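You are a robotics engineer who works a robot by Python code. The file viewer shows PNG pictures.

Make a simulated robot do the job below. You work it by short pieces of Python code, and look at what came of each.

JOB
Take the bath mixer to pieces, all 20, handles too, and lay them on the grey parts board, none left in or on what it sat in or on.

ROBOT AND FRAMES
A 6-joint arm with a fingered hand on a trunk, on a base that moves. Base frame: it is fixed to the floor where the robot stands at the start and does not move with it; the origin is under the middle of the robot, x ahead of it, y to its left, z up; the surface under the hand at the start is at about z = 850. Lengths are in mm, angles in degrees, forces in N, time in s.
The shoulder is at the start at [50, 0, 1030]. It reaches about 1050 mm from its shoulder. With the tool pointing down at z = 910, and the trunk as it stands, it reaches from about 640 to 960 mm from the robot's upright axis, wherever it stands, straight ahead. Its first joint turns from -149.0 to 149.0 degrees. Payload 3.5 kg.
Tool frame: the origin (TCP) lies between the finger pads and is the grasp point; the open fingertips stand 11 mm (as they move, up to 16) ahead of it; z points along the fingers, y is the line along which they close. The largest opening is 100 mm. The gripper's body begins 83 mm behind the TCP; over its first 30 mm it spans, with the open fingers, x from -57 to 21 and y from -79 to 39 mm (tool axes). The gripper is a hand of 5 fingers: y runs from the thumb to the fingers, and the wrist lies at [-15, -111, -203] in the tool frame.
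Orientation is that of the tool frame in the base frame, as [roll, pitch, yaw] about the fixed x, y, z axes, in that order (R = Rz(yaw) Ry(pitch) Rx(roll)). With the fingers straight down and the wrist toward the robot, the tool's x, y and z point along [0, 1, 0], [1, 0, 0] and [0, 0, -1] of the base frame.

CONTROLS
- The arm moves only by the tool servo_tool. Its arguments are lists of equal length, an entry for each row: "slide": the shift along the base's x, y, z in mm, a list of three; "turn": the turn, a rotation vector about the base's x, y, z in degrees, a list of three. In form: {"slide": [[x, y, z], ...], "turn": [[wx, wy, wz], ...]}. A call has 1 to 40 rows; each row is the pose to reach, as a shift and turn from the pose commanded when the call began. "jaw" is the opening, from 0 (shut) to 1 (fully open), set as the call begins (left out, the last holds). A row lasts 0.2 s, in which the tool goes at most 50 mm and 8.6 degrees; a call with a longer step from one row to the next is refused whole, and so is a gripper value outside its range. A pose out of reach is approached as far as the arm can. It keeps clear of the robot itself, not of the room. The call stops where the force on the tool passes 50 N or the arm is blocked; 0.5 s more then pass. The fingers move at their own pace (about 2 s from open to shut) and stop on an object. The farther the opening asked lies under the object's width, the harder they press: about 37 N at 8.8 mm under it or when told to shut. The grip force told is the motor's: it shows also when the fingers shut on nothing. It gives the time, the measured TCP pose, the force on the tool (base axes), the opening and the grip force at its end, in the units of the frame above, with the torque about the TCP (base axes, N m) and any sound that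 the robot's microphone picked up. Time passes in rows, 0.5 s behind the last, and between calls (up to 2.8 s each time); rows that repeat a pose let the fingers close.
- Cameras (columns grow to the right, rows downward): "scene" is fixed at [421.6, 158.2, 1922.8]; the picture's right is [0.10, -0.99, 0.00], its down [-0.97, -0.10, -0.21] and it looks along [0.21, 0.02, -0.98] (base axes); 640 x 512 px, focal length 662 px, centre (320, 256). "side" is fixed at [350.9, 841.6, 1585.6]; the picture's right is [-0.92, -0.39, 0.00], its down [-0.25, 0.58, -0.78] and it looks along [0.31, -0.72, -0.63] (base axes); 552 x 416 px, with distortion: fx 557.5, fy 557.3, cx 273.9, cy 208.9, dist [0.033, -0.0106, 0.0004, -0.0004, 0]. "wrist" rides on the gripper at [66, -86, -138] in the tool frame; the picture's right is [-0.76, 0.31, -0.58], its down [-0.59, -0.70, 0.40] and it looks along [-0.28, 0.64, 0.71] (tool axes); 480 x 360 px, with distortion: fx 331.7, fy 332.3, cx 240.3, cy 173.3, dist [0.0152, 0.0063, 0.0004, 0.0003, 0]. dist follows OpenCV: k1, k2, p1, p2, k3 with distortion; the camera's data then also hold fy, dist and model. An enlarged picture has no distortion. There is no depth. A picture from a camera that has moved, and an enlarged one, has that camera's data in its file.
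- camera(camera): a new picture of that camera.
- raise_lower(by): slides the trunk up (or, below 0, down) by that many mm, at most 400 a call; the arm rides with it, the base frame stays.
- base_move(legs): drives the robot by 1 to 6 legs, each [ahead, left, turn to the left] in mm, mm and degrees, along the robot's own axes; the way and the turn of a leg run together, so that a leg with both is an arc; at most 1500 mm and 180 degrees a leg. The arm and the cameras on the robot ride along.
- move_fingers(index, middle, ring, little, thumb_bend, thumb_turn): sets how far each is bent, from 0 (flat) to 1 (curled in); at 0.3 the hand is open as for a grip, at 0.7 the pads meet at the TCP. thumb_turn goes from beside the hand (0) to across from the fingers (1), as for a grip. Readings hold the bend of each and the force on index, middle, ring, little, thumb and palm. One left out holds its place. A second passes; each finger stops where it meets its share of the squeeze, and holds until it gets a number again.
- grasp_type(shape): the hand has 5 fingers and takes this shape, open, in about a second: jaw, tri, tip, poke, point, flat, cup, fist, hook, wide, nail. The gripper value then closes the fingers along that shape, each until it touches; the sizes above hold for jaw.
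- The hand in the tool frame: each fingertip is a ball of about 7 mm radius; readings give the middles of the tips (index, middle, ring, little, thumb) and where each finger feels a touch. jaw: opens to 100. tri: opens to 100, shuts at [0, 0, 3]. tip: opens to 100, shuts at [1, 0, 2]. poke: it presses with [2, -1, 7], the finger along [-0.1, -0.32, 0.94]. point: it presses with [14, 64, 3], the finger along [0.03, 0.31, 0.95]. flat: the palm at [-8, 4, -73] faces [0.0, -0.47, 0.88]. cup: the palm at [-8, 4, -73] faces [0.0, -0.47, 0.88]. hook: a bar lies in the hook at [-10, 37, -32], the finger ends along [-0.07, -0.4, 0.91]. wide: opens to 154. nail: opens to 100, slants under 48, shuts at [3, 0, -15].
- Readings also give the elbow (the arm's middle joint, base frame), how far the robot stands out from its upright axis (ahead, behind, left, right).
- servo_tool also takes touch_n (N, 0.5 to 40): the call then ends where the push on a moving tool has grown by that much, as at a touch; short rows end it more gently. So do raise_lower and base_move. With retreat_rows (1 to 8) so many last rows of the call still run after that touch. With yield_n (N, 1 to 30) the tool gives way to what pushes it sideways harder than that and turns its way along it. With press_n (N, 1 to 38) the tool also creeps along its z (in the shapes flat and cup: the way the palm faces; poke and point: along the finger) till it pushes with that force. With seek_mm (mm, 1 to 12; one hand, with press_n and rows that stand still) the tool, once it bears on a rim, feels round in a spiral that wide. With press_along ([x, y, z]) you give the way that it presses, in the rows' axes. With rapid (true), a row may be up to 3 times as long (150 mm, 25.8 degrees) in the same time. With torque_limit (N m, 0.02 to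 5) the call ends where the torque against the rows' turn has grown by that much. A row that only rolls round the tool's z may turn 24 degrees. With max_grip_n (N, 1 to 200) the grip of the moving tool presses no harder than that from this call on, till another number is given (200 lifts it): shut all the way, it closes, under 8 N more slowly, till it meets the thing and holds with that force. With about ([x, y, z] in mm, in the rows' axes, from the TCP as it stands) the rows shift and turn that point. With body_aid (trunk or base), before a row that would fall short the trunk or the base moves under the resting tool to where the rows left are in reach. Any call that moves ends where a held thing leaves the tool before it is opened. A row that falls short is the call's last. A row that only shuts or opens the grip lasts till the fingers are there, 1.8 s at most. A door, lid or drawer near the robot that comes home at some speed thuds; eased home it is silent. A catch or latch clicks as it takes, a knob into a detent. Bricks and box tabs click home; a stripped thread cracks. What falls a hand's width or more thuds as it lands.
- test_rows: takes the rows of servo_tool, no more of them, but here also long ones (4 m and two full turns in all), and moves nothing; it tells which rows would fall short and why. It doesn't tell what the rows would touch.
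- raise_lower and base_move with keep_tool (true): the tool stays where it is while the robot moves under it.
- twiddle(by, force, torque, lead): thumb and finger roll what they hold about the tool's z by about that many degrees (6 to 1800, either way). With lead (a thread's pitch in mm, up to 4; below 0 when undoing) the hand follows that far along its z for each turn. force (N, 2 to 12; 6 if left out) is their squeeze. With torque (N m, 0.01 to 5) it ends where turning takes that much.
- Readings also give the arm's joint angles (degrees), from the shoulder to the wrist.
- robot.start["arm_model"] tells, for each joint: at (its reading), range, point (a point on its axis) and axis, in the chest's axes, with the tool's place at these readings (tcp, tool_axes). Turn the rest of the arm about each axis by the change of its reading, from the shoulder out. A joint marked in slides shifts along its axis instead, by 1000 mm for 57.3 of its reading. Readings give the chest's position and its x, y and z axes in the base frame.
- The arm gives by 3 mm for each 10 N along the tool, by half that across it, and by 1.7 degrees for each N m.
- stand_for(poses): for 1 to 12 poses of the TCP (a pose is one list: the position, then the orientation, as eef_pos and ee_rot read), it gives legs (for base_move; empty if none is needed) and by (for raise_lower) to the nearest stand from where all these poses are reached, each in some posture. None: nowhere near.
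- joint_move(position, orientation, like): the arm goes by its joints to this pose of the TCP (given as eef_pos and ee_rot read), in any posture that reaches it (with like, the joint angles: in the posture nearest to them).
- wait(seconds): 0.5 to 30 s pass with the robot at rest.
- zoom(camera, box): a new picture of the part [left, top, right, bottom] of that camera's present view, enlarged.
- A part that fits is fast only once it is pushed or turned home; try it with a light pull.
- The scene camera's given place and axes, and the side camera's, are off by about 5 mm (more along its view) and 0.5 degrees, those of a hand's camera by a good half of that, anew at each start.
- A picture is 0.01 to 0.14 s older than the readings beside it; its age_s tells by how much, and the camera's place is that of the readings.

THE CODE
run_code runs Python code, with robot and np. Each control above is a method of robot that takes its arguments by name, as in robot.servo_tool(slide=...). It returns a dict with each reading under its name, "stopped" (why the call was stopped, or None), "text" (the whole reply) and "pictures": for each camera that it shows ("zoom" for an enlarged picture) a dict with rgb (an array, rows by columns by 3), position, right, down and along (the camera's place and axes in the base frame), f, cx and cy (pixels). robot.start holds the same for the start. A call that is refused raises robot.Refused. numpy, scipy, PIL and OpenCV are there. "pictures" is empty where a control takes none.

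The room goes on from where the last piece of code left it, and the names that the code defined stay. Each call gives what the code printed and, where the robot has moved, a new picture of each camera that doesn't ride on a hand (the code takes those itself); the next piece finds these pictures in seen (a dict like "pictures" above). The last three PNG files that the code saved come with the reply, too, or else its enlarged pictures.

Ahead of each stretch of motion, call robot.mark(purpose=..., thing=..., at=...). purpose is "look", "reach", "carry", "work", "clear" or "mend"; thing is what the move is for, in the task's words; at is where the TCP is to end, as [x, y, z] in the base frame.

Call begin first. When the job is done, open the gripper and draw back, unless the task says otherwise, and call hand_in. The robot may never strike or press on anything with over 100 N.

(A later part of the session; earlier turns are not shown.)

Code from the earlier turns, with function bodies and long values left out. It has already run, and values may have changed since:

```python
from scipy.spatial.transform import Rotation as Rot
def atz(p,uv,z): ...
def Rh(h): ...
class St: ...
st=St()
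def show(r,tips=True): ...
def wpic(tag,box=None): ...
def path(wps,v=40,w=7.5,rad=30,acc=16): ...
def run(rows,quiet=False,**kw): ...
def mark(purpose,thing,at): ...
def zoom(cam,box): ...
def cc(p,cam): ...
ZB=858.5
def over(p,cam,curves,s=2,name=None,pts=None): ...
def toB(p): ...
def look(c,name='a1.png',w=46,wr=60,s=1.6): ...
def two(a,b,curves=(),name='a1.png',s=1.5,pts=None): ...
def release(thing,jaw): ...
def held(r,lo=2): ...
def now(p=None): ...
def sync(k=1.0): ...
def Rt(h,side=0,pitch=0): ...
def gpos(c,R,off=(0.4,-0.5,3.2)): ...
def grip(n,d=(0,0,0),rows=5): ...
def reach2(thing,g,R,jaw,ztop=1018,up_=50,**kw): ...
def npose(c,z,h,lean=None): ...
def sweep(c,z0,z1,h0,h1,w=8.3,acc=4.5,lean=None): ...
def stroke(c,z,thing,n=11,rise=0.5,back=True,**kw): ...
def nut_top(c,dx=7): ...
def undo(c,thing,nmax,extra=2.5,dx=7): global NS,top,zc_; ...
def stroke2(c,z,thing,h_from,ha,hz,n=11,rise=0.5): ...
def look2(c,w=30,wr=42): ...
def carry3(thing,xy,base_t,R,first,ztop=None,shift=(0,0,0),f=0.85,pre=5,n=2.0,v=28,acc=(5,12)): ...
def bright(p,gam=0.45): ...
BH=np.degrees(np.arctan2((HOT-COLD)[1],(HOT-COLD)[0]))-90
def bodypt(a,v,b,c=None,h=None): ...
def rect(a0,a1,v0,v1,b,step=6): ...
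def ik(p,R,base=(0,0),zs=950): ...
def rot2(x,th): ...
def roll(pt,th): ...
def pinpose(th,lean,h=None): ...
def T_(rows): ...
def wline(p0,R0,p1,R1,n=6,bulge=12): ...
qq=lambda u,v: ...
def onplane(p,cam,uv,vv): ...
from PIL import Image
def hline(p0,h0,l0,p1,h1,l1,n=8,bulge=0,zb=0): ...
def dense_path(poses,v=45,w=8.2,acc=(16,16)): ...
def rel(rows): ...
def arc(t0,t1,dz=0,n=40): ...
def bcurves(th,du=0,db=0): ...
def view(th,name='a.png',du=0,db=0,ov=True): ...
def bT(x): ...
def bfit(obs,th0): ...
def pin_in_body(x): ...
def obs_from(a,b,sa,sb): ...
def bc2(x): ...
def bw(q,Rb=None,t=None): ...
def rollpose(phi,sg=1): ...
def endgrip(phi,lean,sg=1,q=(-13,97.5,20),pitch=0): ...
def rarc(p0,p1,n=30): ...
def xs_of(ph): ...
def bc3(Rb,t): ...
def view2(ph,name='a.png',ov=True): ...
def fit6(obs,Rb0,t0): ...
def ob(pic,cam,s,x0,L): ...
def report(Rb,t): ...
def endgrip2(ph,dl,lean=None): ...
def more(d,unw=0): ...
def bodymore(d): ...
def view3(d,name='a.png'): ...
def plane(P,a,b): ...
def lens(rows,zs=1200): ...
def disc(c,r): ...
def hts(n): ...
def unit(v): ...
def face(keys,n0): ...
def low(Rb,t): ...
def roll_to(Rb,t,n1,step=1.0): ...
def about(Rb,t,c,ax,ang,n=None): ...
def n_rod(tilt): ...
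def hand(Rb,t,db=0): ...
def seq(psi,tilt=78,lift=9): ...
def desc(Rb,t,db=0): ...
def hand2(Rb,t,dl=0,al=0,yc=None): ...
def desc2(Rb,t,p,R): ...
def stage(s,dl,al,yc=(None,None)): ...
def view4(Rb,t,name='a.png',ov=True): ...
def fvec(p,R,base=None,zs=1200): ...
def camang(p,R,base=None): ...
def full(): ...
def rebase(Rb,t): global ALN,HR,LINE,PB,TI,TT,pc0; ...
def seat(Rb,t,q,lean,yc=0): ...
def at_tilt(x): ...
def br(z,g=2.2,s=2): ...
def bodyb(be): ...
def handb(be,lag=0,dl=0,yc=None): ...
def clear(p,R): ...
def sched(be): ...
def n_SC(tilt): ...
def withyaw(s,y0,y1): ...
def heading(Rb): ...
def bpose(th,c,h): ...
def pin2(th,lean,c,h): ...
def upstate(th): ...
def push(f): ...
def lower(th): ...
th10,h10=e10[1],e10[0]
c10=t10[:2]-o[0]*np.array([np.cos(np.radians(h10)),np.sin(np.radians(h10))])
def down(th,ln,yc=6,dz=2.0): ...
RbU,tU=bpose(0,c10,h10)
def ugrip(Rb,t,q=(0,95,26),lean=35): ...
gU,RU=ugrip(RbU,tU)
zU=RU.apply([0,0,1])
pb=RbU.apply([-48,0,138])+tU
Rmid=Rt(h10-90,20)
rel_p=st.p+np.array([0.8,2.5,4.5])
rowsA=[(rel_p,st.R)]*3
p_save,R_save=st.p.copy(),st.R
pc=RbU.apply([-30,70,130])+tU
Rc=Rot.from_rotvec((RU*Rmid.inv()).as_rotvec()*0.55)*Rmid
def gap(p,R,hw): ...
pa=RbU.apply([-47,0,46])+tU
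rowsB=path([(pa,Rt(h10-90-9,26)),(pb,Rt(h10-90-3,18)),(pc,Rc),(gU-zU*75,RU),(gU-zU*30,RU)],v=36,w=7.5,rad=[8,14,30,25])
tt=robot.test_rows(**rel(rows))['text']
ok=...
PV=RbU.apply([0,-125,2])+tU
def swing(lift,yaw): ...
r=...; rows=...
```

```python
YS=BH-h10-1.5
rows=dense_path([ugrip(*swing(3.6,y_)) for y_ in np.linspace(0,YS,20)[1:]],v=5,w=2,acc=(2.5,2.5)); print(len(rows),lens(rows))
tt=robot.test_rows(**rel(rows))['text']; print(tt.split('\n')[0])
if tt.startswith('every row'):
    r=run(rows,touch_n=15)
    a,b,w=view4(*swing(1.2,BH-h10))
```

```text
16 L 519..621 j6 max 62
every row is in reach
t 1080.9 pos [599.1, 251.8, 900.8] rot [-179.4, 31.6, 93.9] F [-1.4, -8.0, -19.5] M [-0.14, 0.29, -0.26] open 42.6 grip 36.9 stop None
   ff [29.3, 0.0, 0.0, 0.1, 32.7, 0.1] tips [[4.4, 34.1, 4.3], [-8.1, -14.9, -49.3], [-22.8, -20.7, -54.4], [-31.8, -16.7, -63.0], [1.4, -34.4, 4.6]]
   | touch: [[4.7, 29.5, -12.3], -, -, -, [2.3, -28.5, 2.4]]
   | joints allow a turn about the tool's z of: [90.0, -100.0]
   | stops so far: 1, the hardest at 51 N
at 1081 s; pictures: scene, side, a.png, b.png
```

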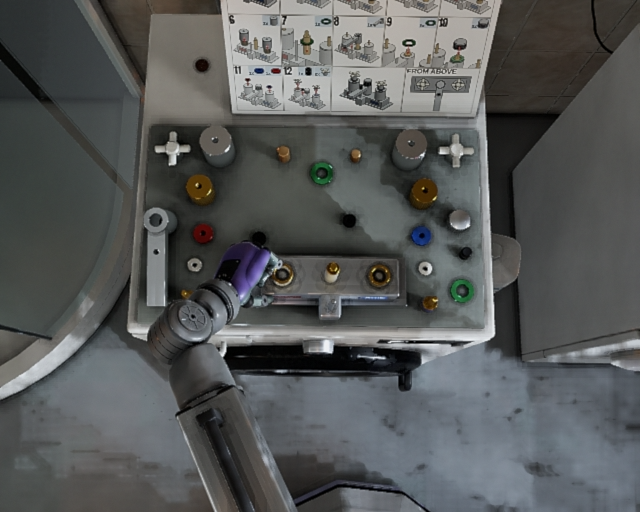

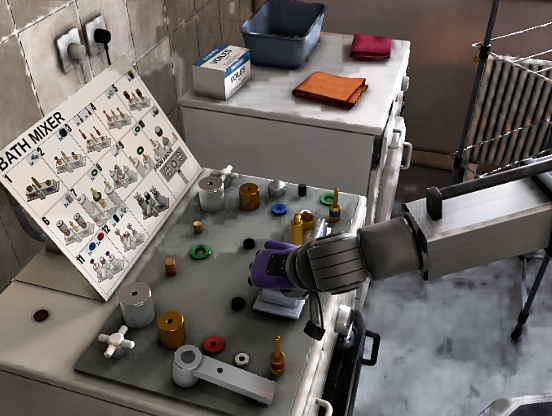

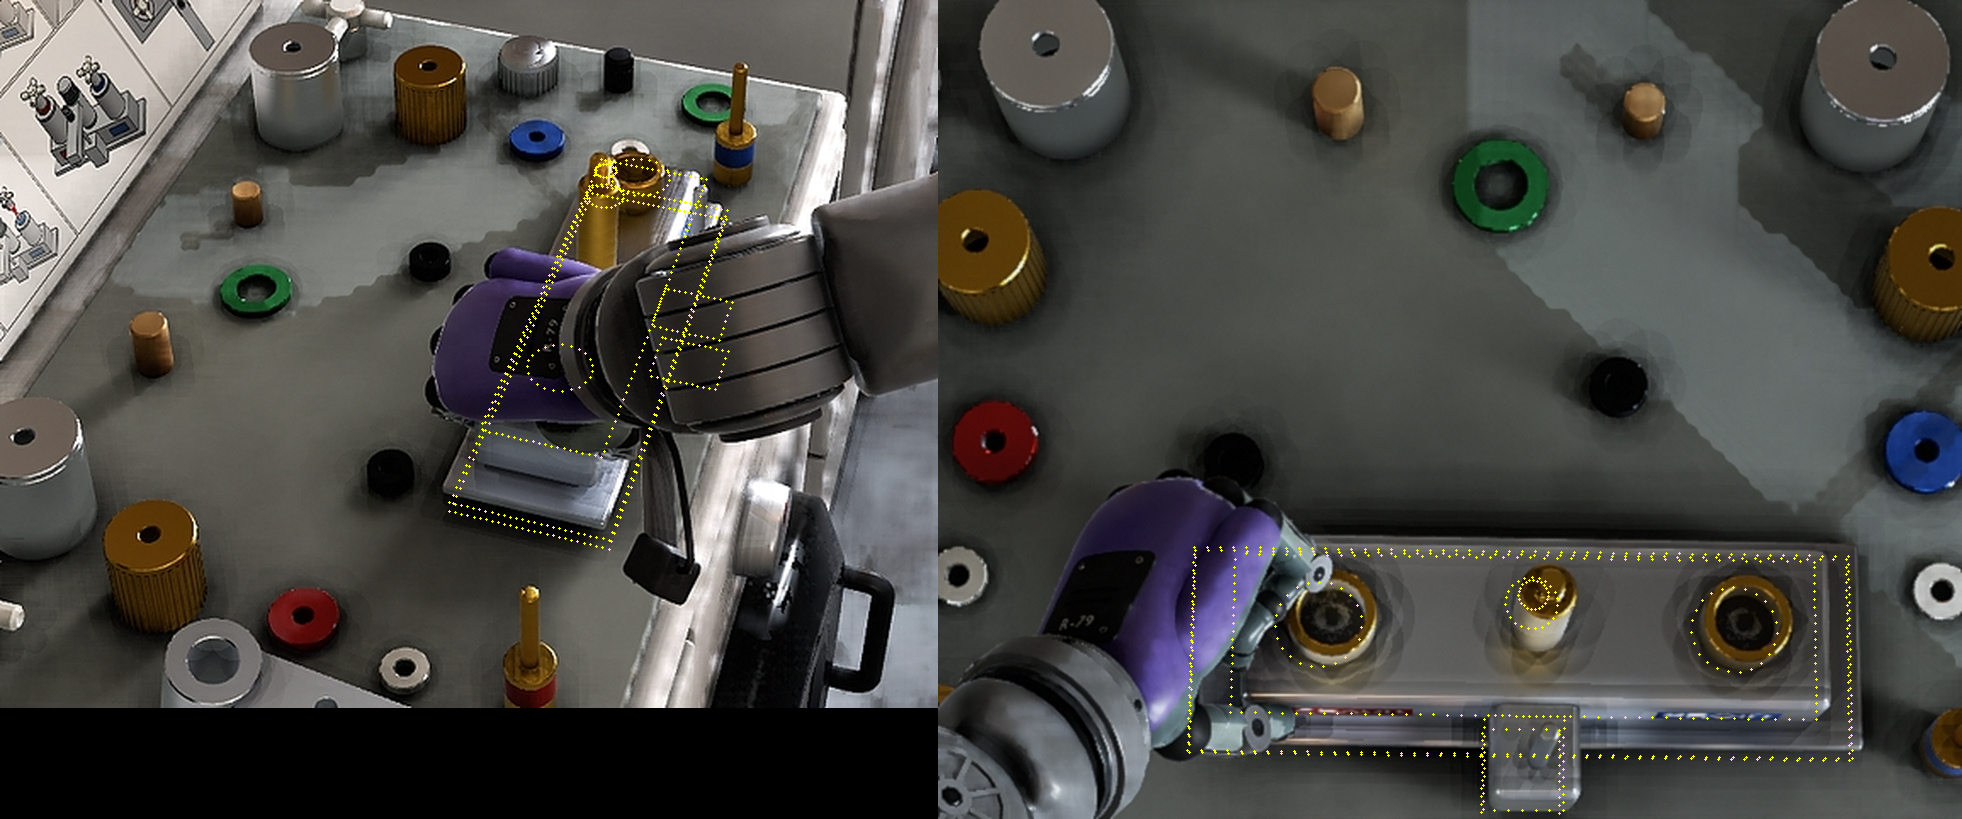

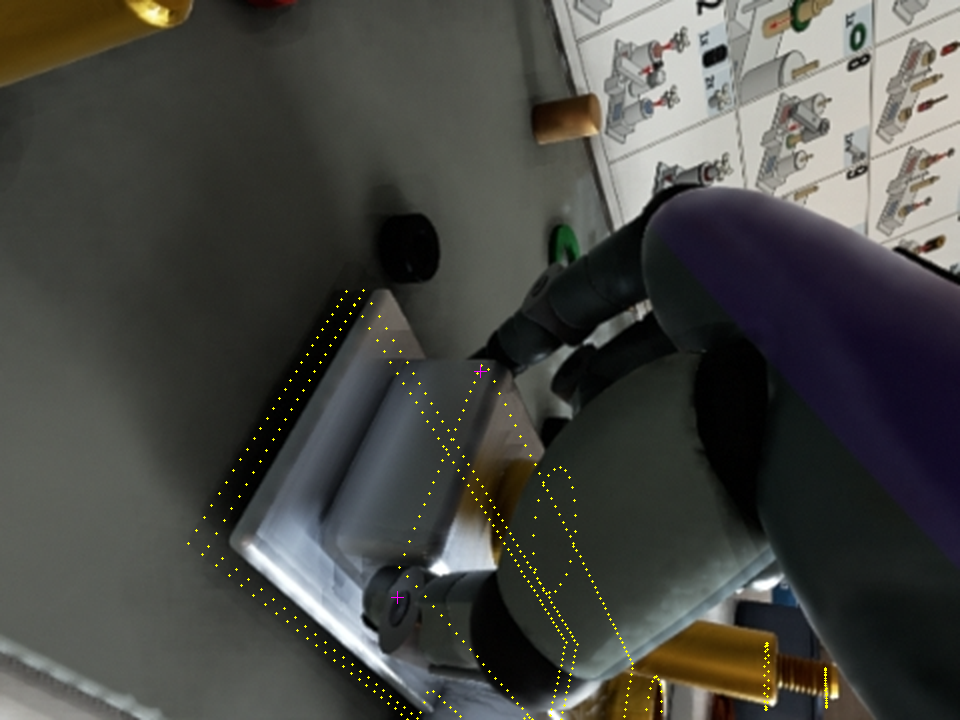

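```python
poses=[]
for f in np.linspace(0,1,13)[1:]:
    p,R=ugrip(*swing(3.6-3.7*f,YS)); poses.append((p+np.array([0,-2.0*f,0]),R))
rows=dense_path(poses,v=3.5,acc=(2.5,1))
r=run(rows+[rows[-1]]*2)
```

```text
t 1082.8 pos [598.2, 254.3, 891.1] rot [-179.7, 35.0, 93.6] F [-4.7, -6.1, -4.5] M [0.0, 0.26, -0.29] open 42.6 grip 37.0 stop None
   ff [30.0, 0.0, 0.0, 0.0, 35.3, 0.1] tips [[3.2, 33.9, 3.7], [-8.1, -14.9, -49.3], [-22.8, -20.7, -54.4], [-31.8, -16.7, -63.0], [0.6, -34.4, 3.8]]
   | mean force: [-4.34, -5.85, -5.36]
   | touch: [[3.9, 30.0, -12.9], -, -, -, [1.3, -30.5, 2.6]]
   | joints allow a turn about the tool's z of: [90.0, -100.0]
   | stops so far: 1, the hardest at 51 N
at 1083 s; pictures: scene, side
```

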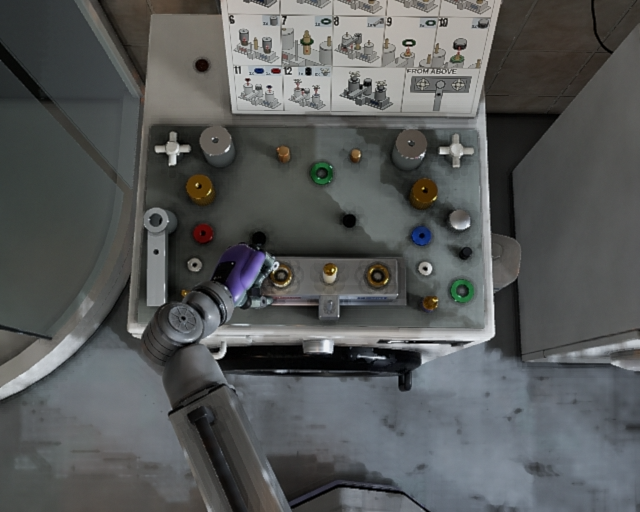

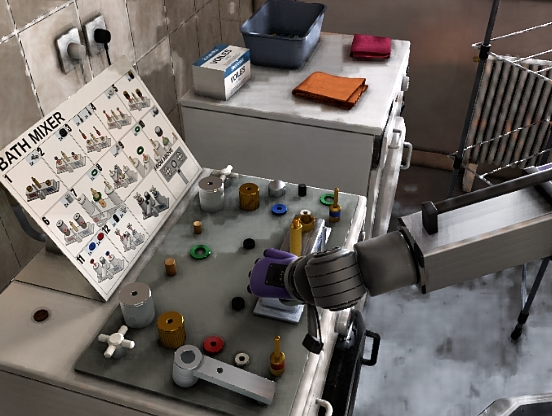

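```python
r=release('mixer body',1.0); show(r)
p1=st.p-st.R.apply([0,0,1])*30+[0,0,12]; p2=np.array([560,275,1075.])
R2=Rt(BH+4,-12)
mark('clear','mixer body',p2)
rows=path([(p1,None),(p1+[-4,4,60],None),(p2,R2)],v=36,rad=[15,30]); print(len(rows),lens(rows),min(clear(*q)['cart'] for q in rows))
tt=robot.test_rows(**rel(rows))['text']; print(tt.split('\n')[0])
if tt.startswith('every row'):
    r=run(rows)
    za=zoom('scene',[130,100,510,345]); im=Image.fromarray(za['rgb']); im.resize((im.width*2,im.height*2),Image.LANCZOS).save('a.png')
    zb=zoom('side',[60,150,380,416]); im=Image.fromarray(zb['rgb']); im.resize((im.width*2,im.height*2),Image.LANCZOS).save('b.png')
    w=wpic('full'); over(w,'w',[],2,'c.png')
```

```text
t 1085.9 pos [597.7, 253.2, 893.1] rot [-179.1, 35.2, 93.5] F [0.4, 0.9, -0.3] M [0.0, 0.01, 0.03] open 99.3 grip 0.1 stop None
   ff [0.0, 0.0, 0.1, 0.1, 0.0, 0.1] tips [[1.6, 55.1, -0.1], [-8.5, -11.9, -33.3], [-23.0, -16.6, -41.4], [-33.3, -16.3, -49.1], [0.0, -58.3, 2.6]]
   | mean force: [0.22, 0.66, -3.1]
   | joints allow a turn about the tool's z of: [90.0, -100.0]
   | stops so far: 1, the hardest at 51 N
8 L 555..631 j6 max 69 62
every row is in reach
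t 1087.9 pos [558.1, 275.2, 1076.2] rot [179.9, 11.8, 99.5] F [0.0, -0.7, -0.1] M [0.02, 0.03, 0.01] open 99.4 grip 0.1 stop None
   ff [0.0, 0.0, 0.0, 0.0, 0.1, 0.1] tips [[1.6, 55.1, -0.1], [-8.5, -11.9, -33.3], [-23.0, -16.6, -41.4], [-33.3, -16.3, -49.1], [0.0, -58.3, 2.6]]
   | joints allow a turn about the tool's z of: [90.0, -70.0]
   | stops so far: 1, the hardest at 51 N
at 1088 s; pictures: scene, side, a.png, b.png, c.png
```

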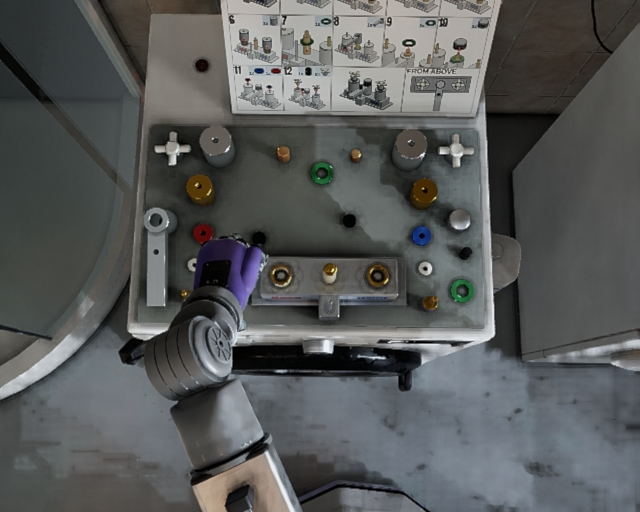

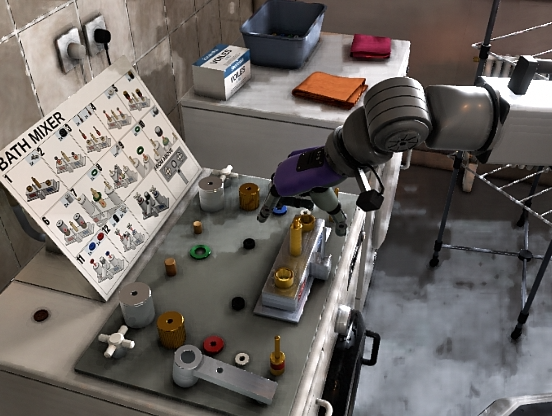

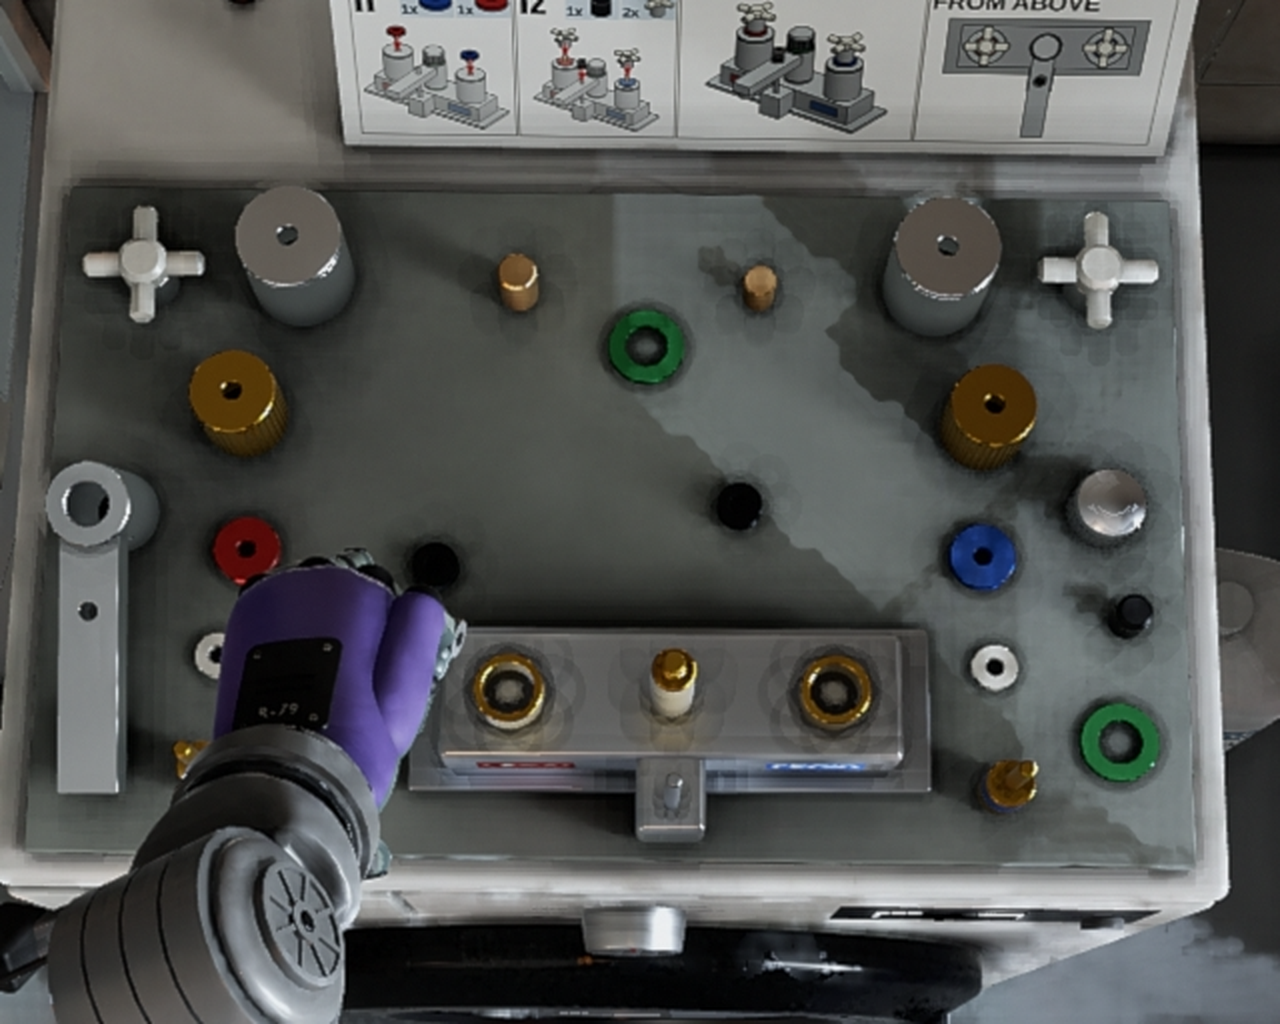

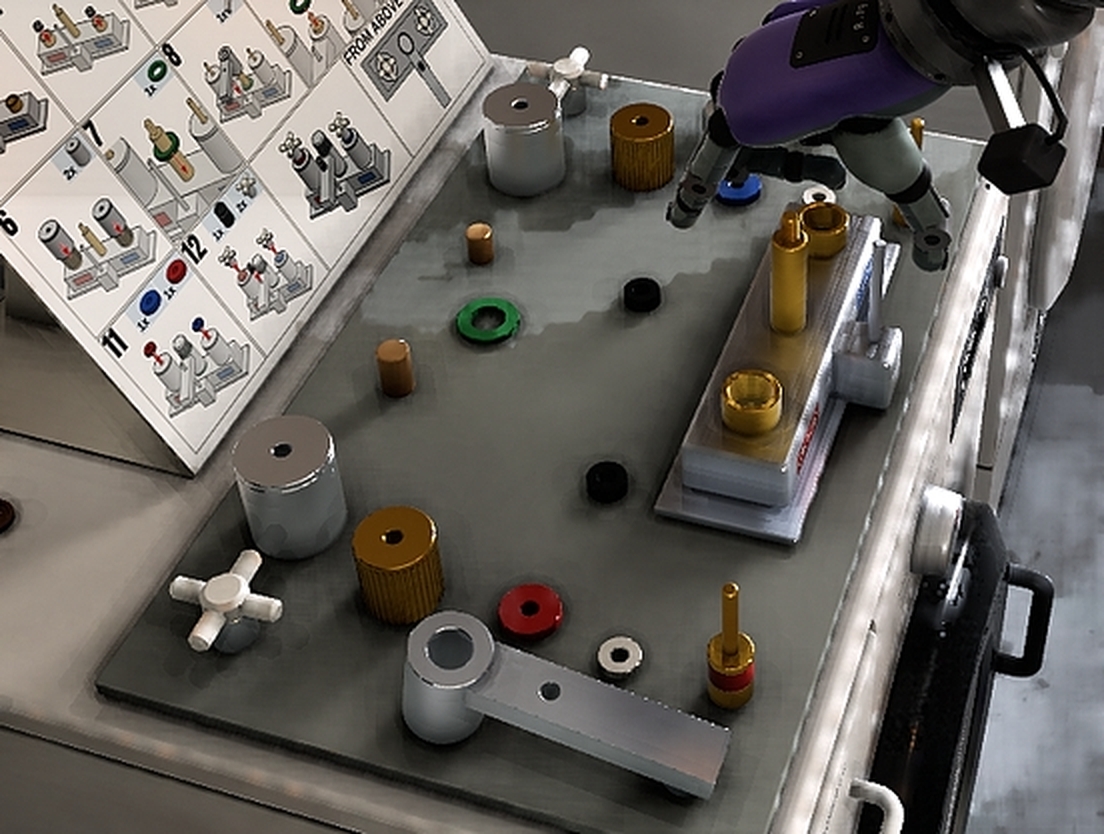

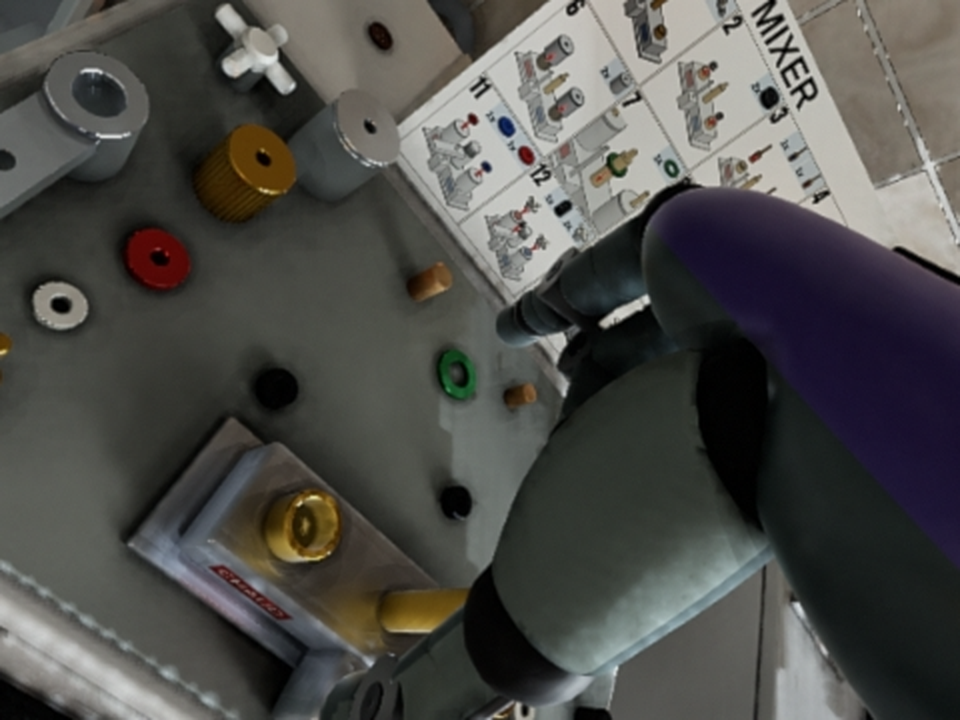

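```python
z1_=zoom('scene',[262,255,302,295]); z2_=zoom('scene',[358,255,398,295]); z3_=wpic('z',[115,235,185,290])
ims=[br(q,1.4,1.0) for q in (z1_,z2_,z3_)]; ims=[i.resize((int(i.width*500/i.height),500)) for i in ims]
M=Image.new('RGB',(sum(i.width for i in ims),500)); x0=0
for i in ims: M.paste(i,(x0,0)); x0+=i.width
M.save('a.png')
z=zoom('side',[0,70,200,300]); im=Image.fromarray(z['rgb']); im.resize((im.width*2,im.height*2),Image.LANCZOS).save('b.png')
print('body centre now',toB(atz(cc(za,'sc'),(673/2,668/2),ZB+120)))
```

```text
body centre now [ -5.2  -27.87]
at 1088 s; pictures: a.png, b.png
```

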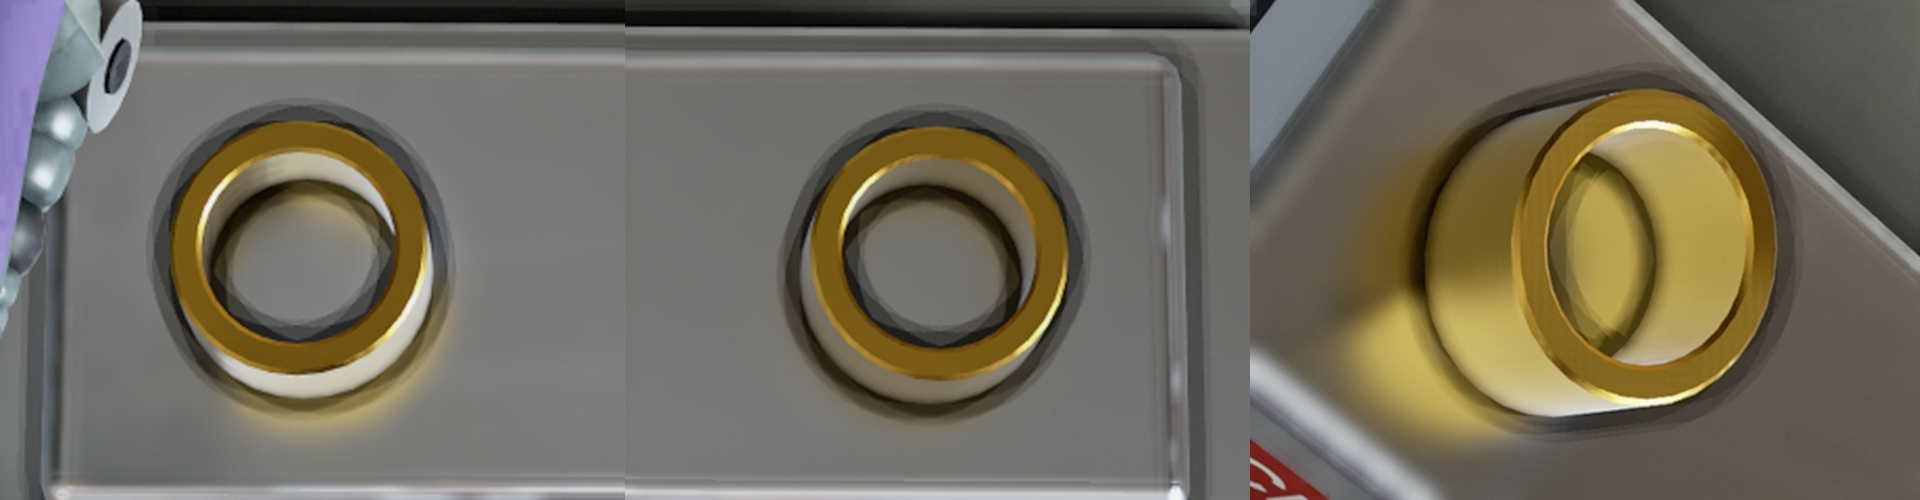

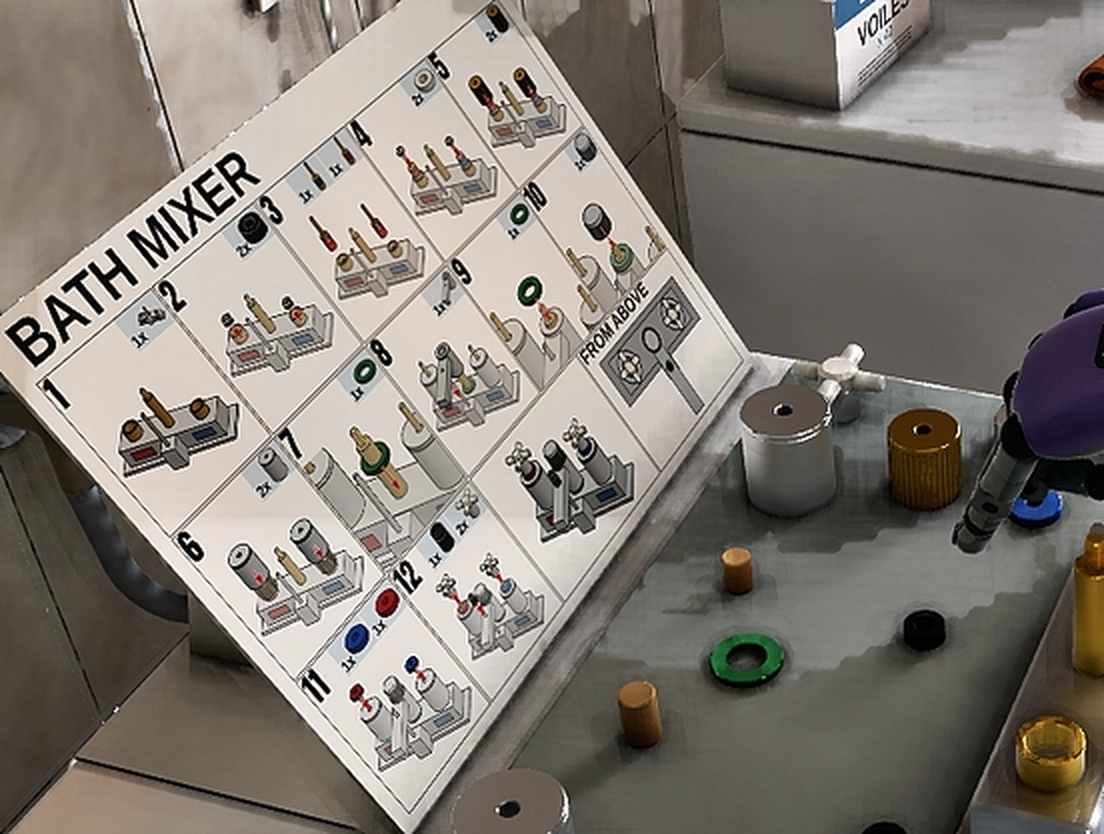

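Request:
hand_in()

```text
Handed in.
```

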